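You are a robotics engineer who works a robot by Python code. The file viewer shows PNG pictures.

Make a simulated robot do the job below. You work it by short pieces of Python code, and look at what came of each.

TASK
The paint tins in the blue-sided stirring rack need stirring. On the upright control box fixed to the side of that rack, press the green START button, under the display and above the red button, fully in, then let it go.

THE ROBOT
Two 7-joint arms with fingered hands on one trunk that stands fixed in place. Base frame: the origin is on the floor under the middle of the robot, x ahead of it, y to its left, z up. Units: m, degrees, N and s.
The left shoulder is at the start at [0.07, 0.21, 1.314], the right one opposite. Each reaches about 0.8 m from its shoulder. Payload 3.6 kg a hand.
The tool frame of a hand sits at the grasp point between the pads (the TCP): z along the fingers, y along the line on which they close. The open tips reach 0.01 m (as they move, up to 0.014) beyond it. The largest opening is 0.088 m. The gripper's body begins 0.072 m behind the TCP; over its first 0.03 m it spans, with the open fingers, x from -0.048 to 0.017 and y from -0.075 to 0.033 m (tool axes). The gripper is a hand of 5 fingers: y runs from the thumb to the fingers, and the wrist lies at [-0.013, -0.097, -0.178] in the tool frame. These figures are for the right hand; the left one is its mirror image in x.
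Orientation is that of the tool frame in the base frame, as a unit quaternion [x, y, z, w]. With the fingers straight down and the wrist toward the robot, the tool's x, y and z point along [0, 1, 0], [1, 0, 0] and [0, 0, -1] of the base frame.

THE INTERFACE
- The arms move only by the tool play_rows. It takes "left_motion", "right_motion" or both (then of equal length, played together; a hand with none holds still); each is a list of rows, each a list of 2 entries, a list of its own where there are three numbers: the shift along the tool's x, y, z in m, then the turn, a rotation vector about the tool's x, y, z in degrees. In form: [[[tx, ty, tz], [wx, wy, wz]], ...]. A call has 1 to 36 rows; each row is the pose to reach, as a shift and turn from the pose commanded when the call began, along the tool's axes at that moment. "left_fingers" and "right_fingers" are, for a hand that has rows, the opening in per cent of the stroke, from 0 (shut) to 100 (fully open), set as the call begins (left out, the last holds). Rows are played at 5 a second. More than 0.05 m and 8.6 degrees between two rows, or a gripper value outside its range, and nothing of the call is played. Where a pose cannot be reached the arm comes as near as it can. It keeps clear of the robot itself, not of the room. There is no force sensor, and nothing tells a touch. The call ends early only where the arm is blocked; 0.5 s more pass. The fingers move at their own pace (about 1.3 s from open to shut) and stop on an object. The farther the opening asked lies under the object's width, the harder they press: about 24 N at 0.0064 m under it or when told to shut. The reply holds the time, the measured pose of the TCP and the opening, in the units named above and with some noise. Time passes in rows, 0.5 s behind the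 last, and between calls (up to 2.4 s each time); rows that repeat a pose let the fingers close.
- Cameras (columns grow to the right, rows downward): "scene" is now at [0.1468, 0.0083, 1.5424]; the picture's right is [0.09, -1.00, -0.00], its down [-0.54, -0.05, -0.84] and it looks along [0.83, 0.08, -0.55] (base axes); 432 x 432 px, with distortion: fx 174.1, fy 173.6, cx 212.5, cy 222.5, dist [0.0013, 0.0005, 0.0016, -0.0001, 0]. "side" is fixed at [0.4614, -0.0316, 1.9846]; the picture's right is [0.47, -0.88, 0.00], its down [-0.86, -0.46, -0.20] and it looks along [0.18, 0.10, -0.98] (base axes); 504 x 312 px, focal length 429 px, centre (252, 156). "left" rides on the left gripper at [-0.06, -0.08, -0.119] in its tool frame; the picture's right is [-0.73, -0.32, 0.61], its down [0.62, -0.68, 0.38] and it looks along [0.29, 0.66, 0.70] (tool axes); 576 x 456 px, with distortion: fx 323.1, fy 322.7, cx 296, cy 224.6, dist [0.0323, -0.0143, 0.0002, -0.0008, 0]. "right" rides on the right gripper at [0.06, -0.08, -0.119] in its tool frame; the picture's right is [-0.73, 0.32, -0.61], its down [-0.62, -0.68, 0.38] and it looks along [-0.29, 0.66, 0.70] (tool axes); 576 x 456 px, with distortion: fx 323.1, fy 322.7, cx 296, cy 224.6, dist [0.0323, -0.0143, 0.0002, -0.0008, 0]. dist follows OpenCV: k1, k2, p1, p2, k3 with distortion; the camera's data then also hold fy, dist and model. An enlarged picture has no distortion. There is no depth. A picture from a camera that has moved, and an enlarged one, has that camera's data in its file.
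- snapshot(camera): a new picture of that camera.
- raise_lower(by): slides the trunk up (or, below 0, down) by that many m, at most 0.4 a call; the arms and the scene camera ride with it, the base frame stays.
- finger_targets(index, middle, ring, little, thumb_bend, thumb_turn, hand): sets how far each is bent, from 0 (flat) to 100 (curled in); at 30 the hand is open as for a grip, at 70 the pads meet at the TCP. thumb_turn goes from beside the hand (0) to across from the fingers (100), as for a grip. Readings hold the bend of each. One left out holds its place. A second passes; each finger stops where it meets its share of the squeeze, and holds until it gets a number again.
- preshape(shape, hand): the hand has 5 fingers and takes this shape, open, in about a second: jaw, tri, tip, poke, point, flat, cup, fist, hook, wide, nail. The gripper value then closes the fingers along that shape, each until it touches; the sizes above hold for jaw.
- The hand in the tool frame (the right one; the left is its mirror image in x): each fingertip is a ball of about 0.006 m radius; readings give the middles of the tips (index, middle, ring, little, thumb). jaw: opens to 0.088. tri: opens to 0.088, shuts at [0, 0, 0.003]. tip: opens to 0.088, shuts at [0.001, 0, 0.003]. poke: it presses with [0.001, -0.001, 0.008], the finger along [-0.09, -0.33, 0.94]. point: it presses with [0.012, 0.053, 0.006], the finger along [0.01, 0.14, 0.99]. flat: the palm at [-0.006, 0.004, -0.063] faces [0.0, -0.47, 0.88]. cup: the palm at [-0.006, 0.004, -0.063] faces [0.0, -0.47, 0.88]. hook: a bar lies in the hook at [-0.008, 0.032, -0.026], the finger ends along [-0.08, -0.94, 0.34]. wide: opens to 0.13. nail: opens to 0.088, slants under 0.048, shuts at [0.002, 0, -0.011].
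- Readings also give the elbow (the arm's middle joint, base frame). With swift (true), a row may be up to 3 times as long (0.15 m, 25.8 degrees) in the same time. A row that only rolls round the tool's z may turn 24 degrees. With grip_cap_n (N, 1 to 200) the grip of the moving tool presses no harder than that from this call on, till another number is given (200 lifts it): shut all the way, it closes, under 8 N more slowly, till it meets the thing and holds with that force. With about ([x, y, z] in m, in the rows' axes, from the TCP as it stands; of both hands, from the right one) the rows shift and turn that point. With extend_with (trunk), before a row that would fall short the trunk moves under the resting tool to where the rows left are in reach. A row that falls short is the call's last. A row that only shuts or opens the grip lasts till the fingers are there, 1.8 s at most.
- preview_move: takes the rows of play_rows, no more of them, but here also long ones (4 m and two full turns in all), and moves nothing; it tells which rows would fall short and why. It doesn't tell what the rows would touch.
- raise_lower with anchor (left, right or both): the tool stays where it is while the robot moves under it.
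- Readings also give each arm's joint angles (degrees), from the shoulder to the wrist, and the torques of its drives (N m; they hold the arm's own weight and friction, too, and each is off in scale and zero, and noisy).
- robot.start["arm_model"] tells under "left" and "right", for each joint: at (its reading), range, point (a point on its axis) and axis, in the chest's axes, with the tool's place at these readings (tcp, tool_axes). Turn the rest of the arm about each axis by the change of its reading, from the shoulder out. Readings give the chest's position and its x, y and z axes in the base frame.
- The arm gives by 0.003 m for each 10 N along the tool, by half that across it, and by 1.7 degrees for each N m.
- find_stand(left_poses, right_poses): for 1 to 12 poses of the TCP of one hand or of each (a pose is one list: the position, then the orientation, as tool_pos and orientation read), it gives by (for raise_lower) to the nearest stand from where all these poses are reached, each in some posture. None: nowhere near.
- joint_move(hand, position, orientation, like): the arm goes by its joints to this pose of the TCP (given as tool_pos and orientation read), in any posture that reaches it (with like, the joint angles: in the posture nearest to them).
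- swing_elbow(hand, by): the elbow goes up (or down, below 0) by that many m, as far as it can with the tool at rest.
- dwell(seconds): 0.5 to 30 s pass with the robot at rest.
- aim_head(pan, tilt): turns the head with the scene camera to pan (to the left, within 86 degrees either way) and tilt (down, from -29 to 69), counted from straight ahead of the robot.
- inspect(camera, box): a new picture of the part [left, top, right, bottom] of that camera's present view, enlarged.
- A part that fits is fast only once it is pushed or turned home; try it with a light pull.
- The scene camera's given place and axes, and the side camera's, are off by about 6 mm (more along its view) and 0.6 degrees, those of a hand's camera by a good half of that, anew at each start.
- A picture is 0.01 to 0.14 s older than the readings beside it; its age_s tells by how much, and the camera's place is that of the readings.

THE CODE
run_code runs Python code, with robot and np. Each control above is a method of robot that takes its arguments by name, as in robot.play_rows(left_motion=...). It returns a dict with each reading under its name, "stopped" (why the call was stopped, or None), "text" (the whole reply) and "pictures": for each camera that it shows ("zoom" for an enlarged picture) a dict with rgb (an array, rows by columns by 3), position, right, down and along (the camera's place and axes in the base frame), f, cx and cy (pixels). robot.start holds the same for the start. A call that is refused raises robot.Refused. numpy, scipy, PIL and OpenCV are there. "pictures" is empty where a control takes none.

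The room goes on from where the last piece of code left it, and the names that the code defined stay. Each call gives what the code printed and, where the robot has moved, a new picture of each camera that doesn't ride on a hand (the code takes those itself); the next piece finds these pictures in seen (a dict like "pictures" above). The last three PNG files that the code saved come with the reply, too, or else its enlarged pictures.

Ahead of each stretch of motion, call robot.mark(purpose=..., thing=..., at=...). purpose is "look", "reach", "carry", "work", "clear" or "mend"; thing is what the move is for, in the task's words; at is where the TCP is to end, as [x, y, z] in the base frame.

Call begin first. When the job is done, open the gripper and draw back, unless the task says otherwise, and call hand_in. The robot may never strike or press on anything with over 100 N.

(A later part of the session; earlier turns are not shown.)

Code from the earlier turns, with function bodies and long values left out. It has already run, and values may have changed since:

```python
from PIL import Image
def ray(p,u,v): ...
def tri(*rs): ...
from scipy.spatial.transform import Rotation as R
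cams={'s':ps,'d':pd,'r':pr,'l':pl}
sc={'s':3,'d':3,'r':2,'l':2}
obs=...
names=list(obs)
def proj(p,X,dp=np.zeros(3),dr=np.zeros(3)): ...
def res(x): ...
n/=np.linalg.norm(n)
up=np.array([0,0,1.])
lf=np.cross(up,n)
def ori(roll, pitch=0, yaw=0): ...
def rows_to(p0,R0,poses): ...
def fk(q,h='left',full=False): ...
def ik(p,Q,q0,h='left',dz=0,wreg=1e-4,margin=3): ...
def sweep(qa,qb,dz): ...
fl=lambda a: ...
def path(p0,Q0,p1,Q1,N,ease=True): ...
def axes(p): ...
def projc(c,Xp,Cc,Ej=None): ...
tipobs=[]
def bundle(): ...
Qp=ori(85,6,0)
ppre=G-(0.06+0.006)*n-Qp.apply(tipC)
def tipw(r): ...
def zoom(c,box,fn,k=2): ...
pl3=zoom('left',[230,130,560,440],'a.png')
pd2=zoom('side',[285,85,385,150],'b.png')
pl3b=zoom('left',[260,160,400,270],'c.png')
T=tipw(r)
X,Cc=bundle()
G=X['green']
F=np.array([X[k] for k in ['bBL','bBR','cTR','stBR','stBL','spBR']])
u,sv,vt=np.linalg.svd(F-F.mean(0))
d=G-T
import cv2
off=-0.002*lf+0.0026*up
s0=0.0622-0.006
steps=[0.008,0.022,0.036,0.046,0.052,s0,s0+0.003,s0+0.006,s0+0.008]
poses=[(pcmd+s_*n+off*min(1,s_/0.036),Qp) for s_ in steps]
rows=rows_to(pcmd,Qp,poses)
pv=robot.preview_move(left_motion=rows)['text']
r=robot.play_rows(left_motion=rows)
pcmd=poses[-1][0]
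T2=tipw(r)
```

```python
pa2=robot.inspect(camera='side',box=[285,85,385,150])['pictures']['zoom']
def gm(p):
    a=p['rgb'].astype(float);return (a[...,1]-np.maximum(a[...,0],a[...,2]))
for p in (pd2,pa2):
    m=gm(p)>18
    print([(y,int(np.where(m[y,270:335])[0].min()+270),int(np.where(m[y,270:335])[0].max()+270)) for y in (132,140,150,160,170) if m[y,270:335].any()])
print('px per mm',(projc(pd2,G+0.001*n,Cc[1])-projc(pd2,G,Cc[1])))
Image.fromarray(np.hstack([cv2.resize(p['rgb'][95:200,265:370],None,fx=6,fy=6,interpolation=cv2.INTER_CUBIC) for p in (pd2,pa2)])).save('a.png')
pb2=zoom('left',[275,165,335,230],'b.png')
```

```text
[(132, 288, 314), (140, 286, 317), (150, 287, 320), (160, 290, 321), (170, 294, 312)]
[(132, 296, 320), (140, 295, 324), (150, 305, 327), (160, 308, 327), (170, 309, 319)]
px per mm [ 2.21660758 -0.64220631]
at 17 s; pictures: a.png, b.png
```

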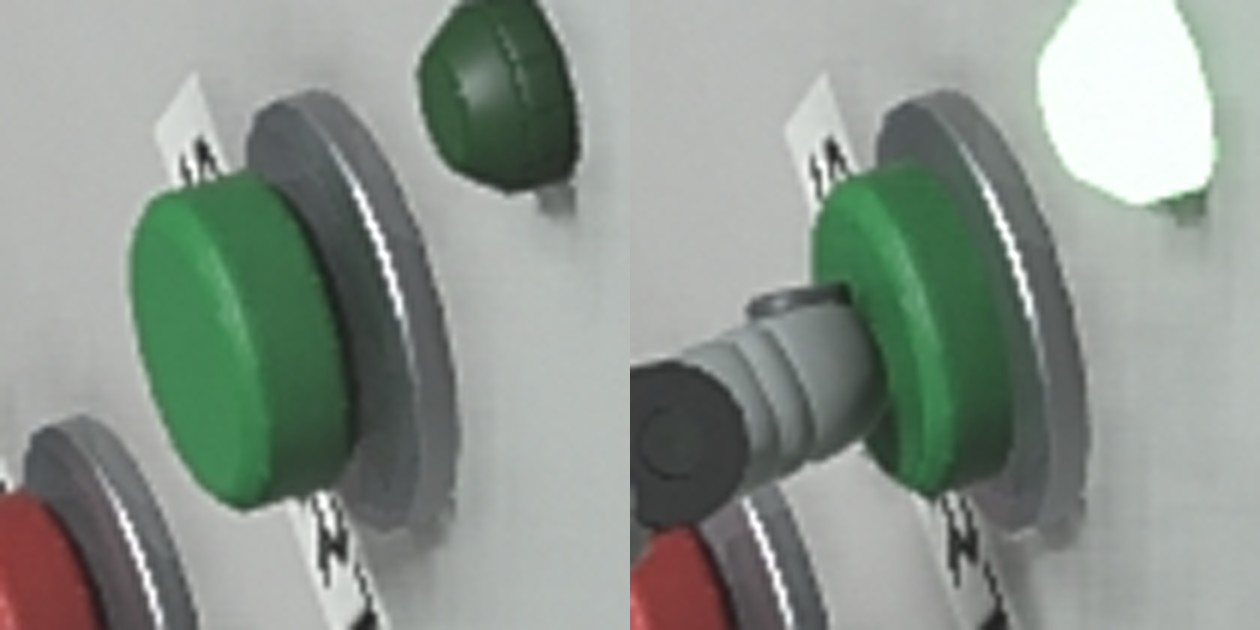

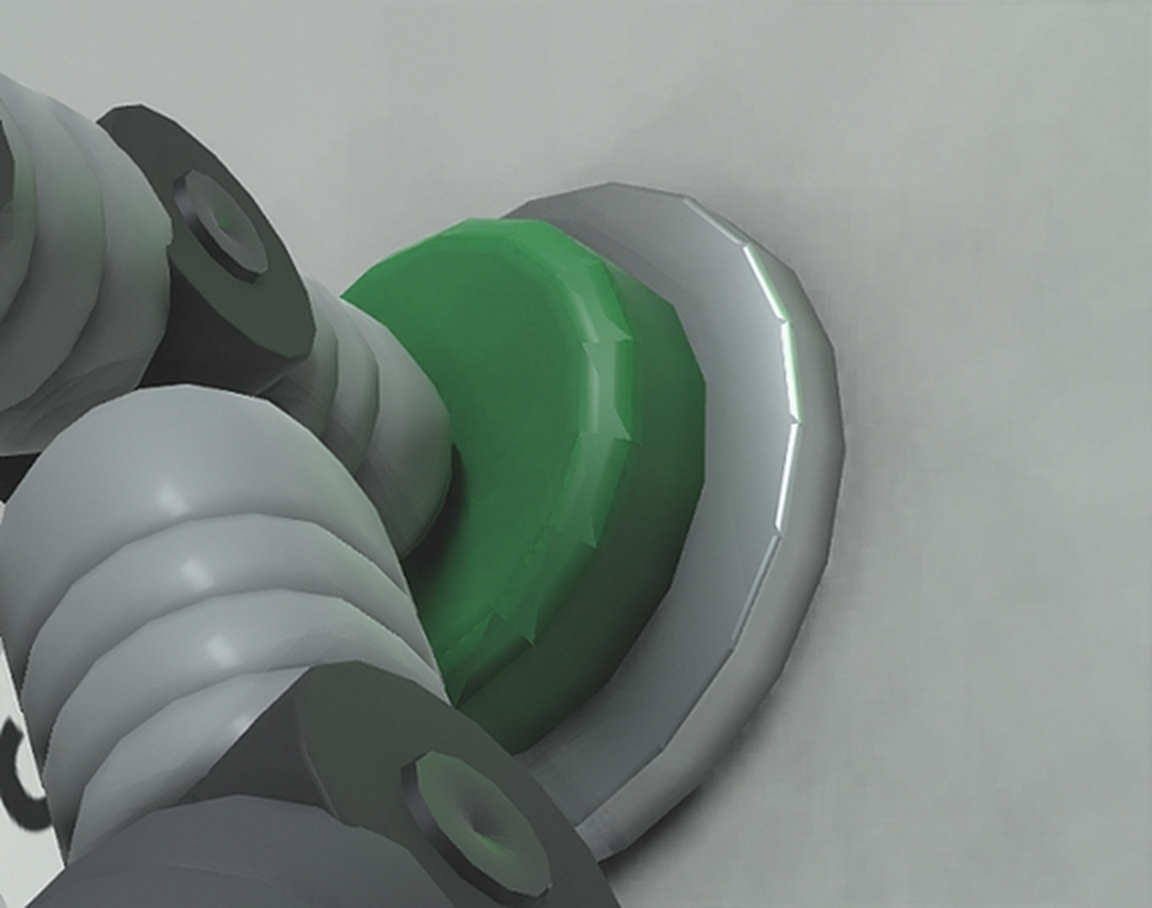

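```python
poses=[(pcmd+0.0025*n,Qp)]
robot.mark(purpose='work',thing='green START button',at=fl(poses[-1][0]))
r=robot.play_rows(left_motion=rows_to(pcmd,Qp,poses));pcmd=poses[-1][0]
print({k:v for k,v in r.items() if k.startswith('left') or k in('stopped','clock')})
pa3=robot.inspect(camera='side',box=[285,85,385,150])['pictures']['zoom']
for p in (pd2,pa2,pa3):
    m=gm(p)>18
    print([(y,int(np.where(m[y,270:335])[0].min()+270),int(np.where(m[y,270:335])[0].max()+270)) for y in (132,136,140,150,160,170) if m[y,270:335].any()])
Image.fromarray(np.hstack([cv2.resize(p['rgb'][95:200,265:370],None,fx=5,fy=5,interpolation=cv2.INTER_CUBIC) for p in (pd2,pa2,pa3)])).save('a.png')
```

```text
{'stopped': None, 'clock': 18.1, 'left_tool_pos': [0.7428, -0.1086, 1.1237], 'left_orientation': [0.312, 0.674, -0.227, 0.63], 'left_gripper_width': 0.081, 'left_shape': 'point', 'left_bend': [29.0, 100.0, 100.0, 100.0, 99.0, 87.0], 'left_fingertips': [[-0.0109, 0.0537, 0.0002], [0.0075, -0.0062, -0.0481], [0.0214, -0.0089, -0.0528], [0.0311, -0.0092, -0.056], [-0.0144, 0.0255, -0.0232]], 'left_joint angles': [67.9, -2.2, -69.3, 58.0, -23.2, -47.4, 164.0], 'left_joint torques': [17.11, -3.14, 4.25, 2.5, -0.46, 0.72, 0.1], 'left_elbow': [0.3562, 0.1723, 1.1129], "left joints allow a turn about the tool's z of": [30.0, -110.0]}
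[(132, 288, 314), (136, 286, 316), (140, 286, 317), (150, 287, 320), (160, 290, 321), (170, 294, 312)]
[(132, 296, 320), (136, 295, 323), (140, 295, 324), (150, 305, 327), (160, 308, 327), (170, 309, 319)]
[(132, 296, 320), (136, 295, 323), (140, 296, 324), (150, 305, 327), (160, 307, 327), (170, 309, 319)]
at 18 s; pictures: scene, side, a.png
```

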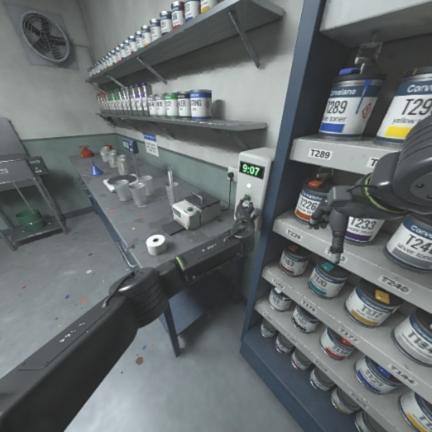

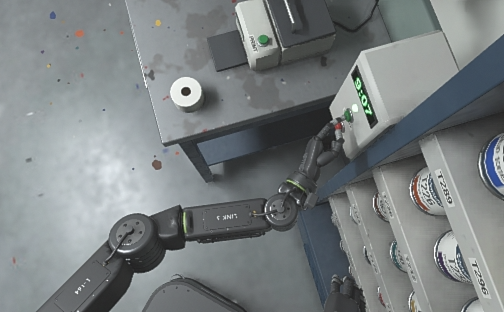

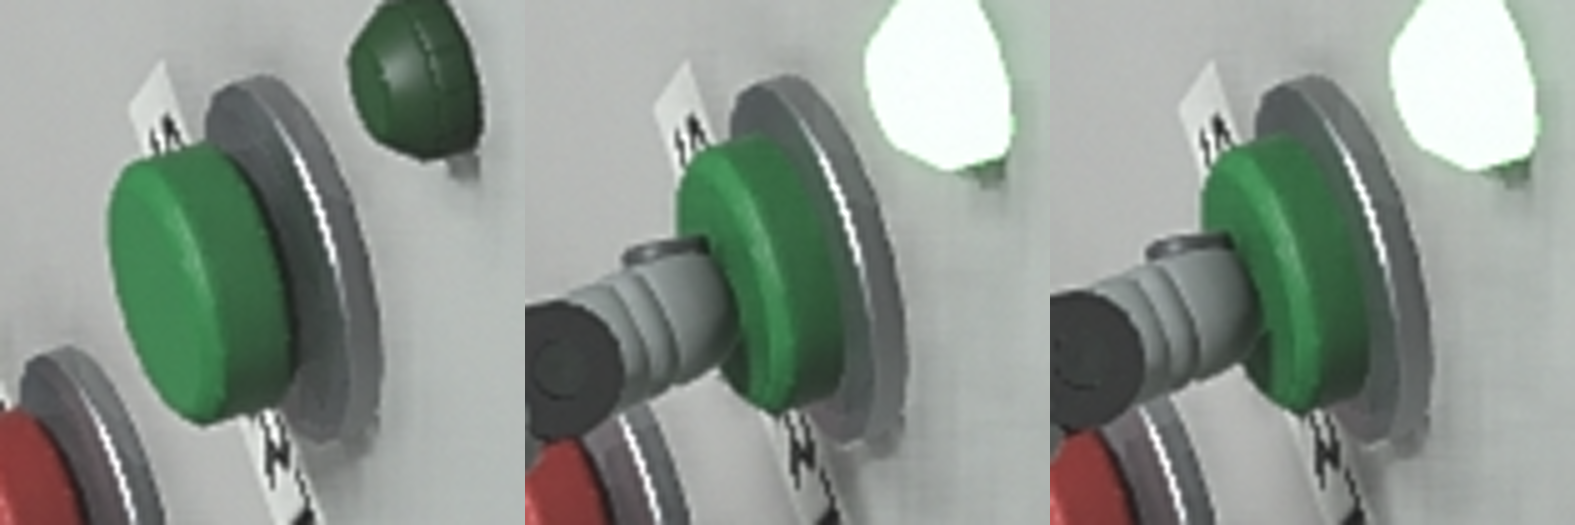

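```python
poses=[(pcmd-s_*n,Qp) for s_ in (0.01,0.035,0.07,0.105,0.135,0.155,0.16)]
rows=rows_to(pcmd,Qp,poses)
pv=robot.preview_move(left_motion=rows)['text'];print(pv)
robot.mark(purpose='clear',thing='green START button',at=fl(poses[-1][0]))
r=robot.play_rows(left_motion=rows,left_fingers=100)
print({k:v for k,v in r.items() if k.startswith('left') or k in('stopped','clock')})
pc_=zoom('scene',[215,145,290,235],'b.png');pa4=zoom('side',[285,85,385,150],'a.png')
m=gm(pa4)>18
print([(y,int(np.where(m[y,270:335])[0].min()+270),int(np.where(m[y,270:335])[0].max()+270)) for y in (132,136,140,150,160,170) if m[y,270:335].any()])
```

```text
every row is in reach
left fingertips at the last pose, as now bent (base frame): [[0.669, 0.038, 1.14], [0.593, 0.033, 1.12], [0.588, 0.035, 1.107], [0.585, 0.039, 1.098], [0.634, 0.034, 1.143]]
{'stopped': None, 'clock': 22.5, 'left_tool_pos': [0.6311, 0.0019, 1.1237], 'left_orientation': [0.315, 0.674, -0.228, 0.628], 'left_gripper_width': 0.0, 'left_shape': 'point', 'left_bend': [29.0, 100.0, 100.0, 100.0, 99.0, 87.0], 'left_fingertips': [[-0.0121, 0.0517, 0.0001], [0.0075, -0.0062, -0.0481], [0.0214, -0.0089, -0.0528], [0.0311, -0.0092, -0.056], [-0.0144, 0.0255, -0.0232]], 'left_joint angles': [49.3, 23.1, -57.8, 106.6, -19.7, -61.2, 147.7], 'left_joint torques': [12.86, 0.41, 5.62, 3.28, -0.71, 0.23, 0.22], 'left_elbow': [0.3006, 0.3082, 1.037], "left joints allow a turn about the tool's z of": [240.0, -60.0]}
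[(132, 288, 314), (136, 287, 316), (140, 286, 317), (150, 288, 320), (160, 290, 321), (170, 294, 313)]
at 23 s; pictures: scene, side, b.png, a.png
```

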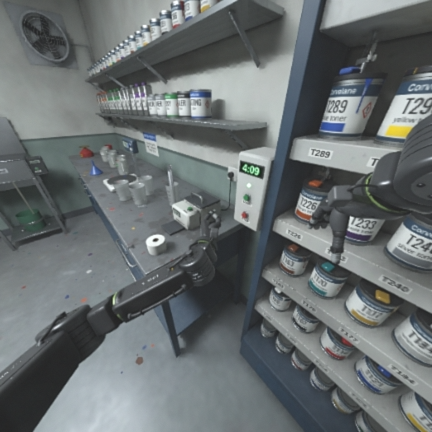

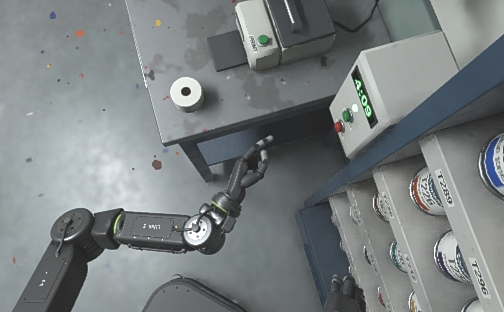

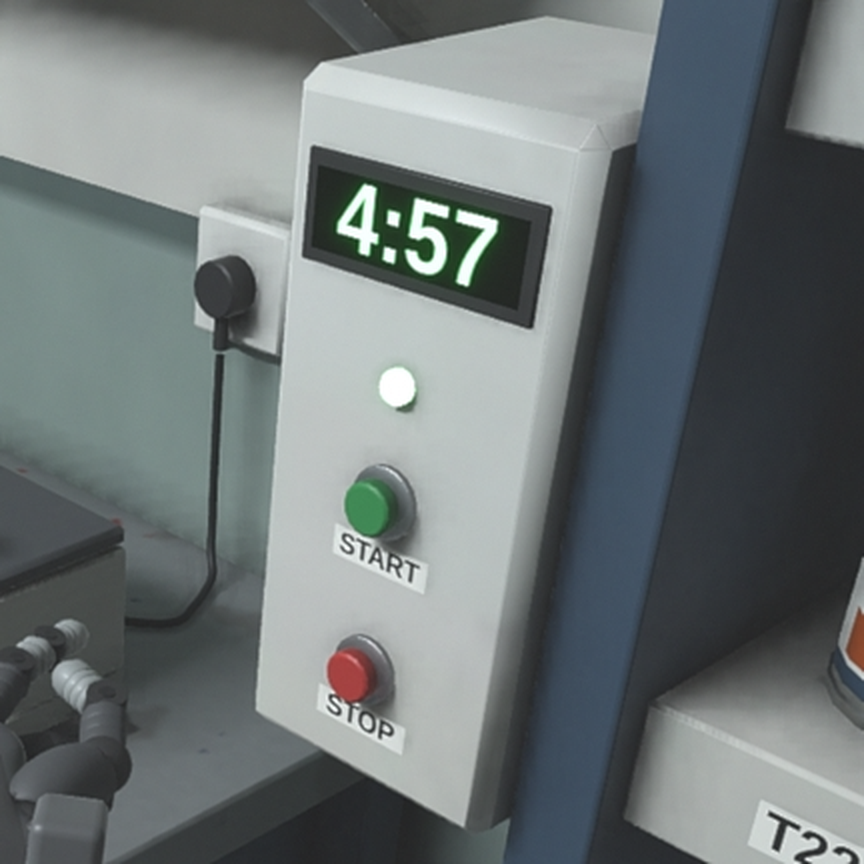

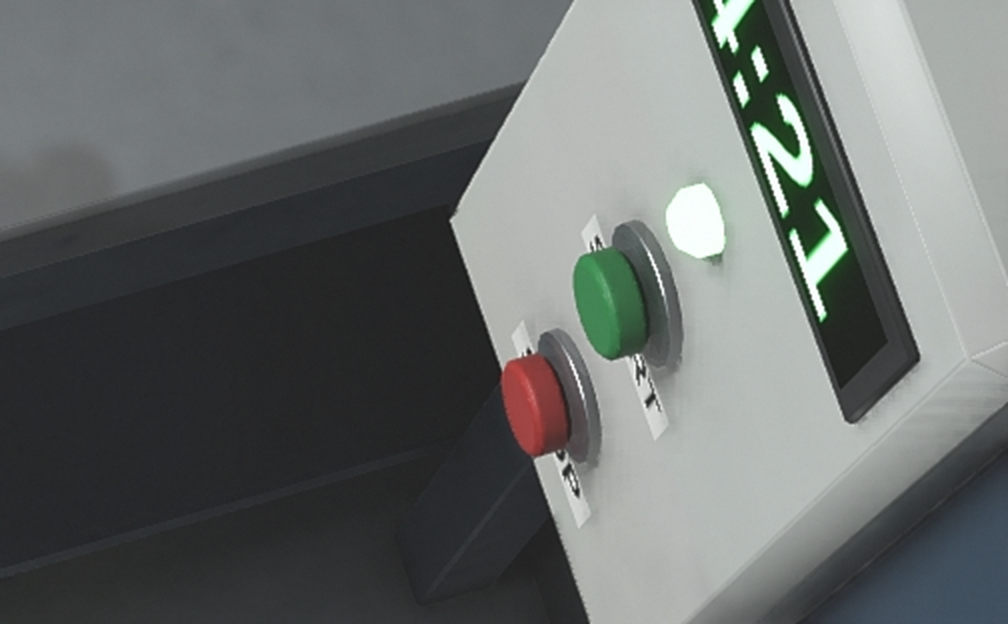

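Request:
hand_in()

```text
Handed in.
```

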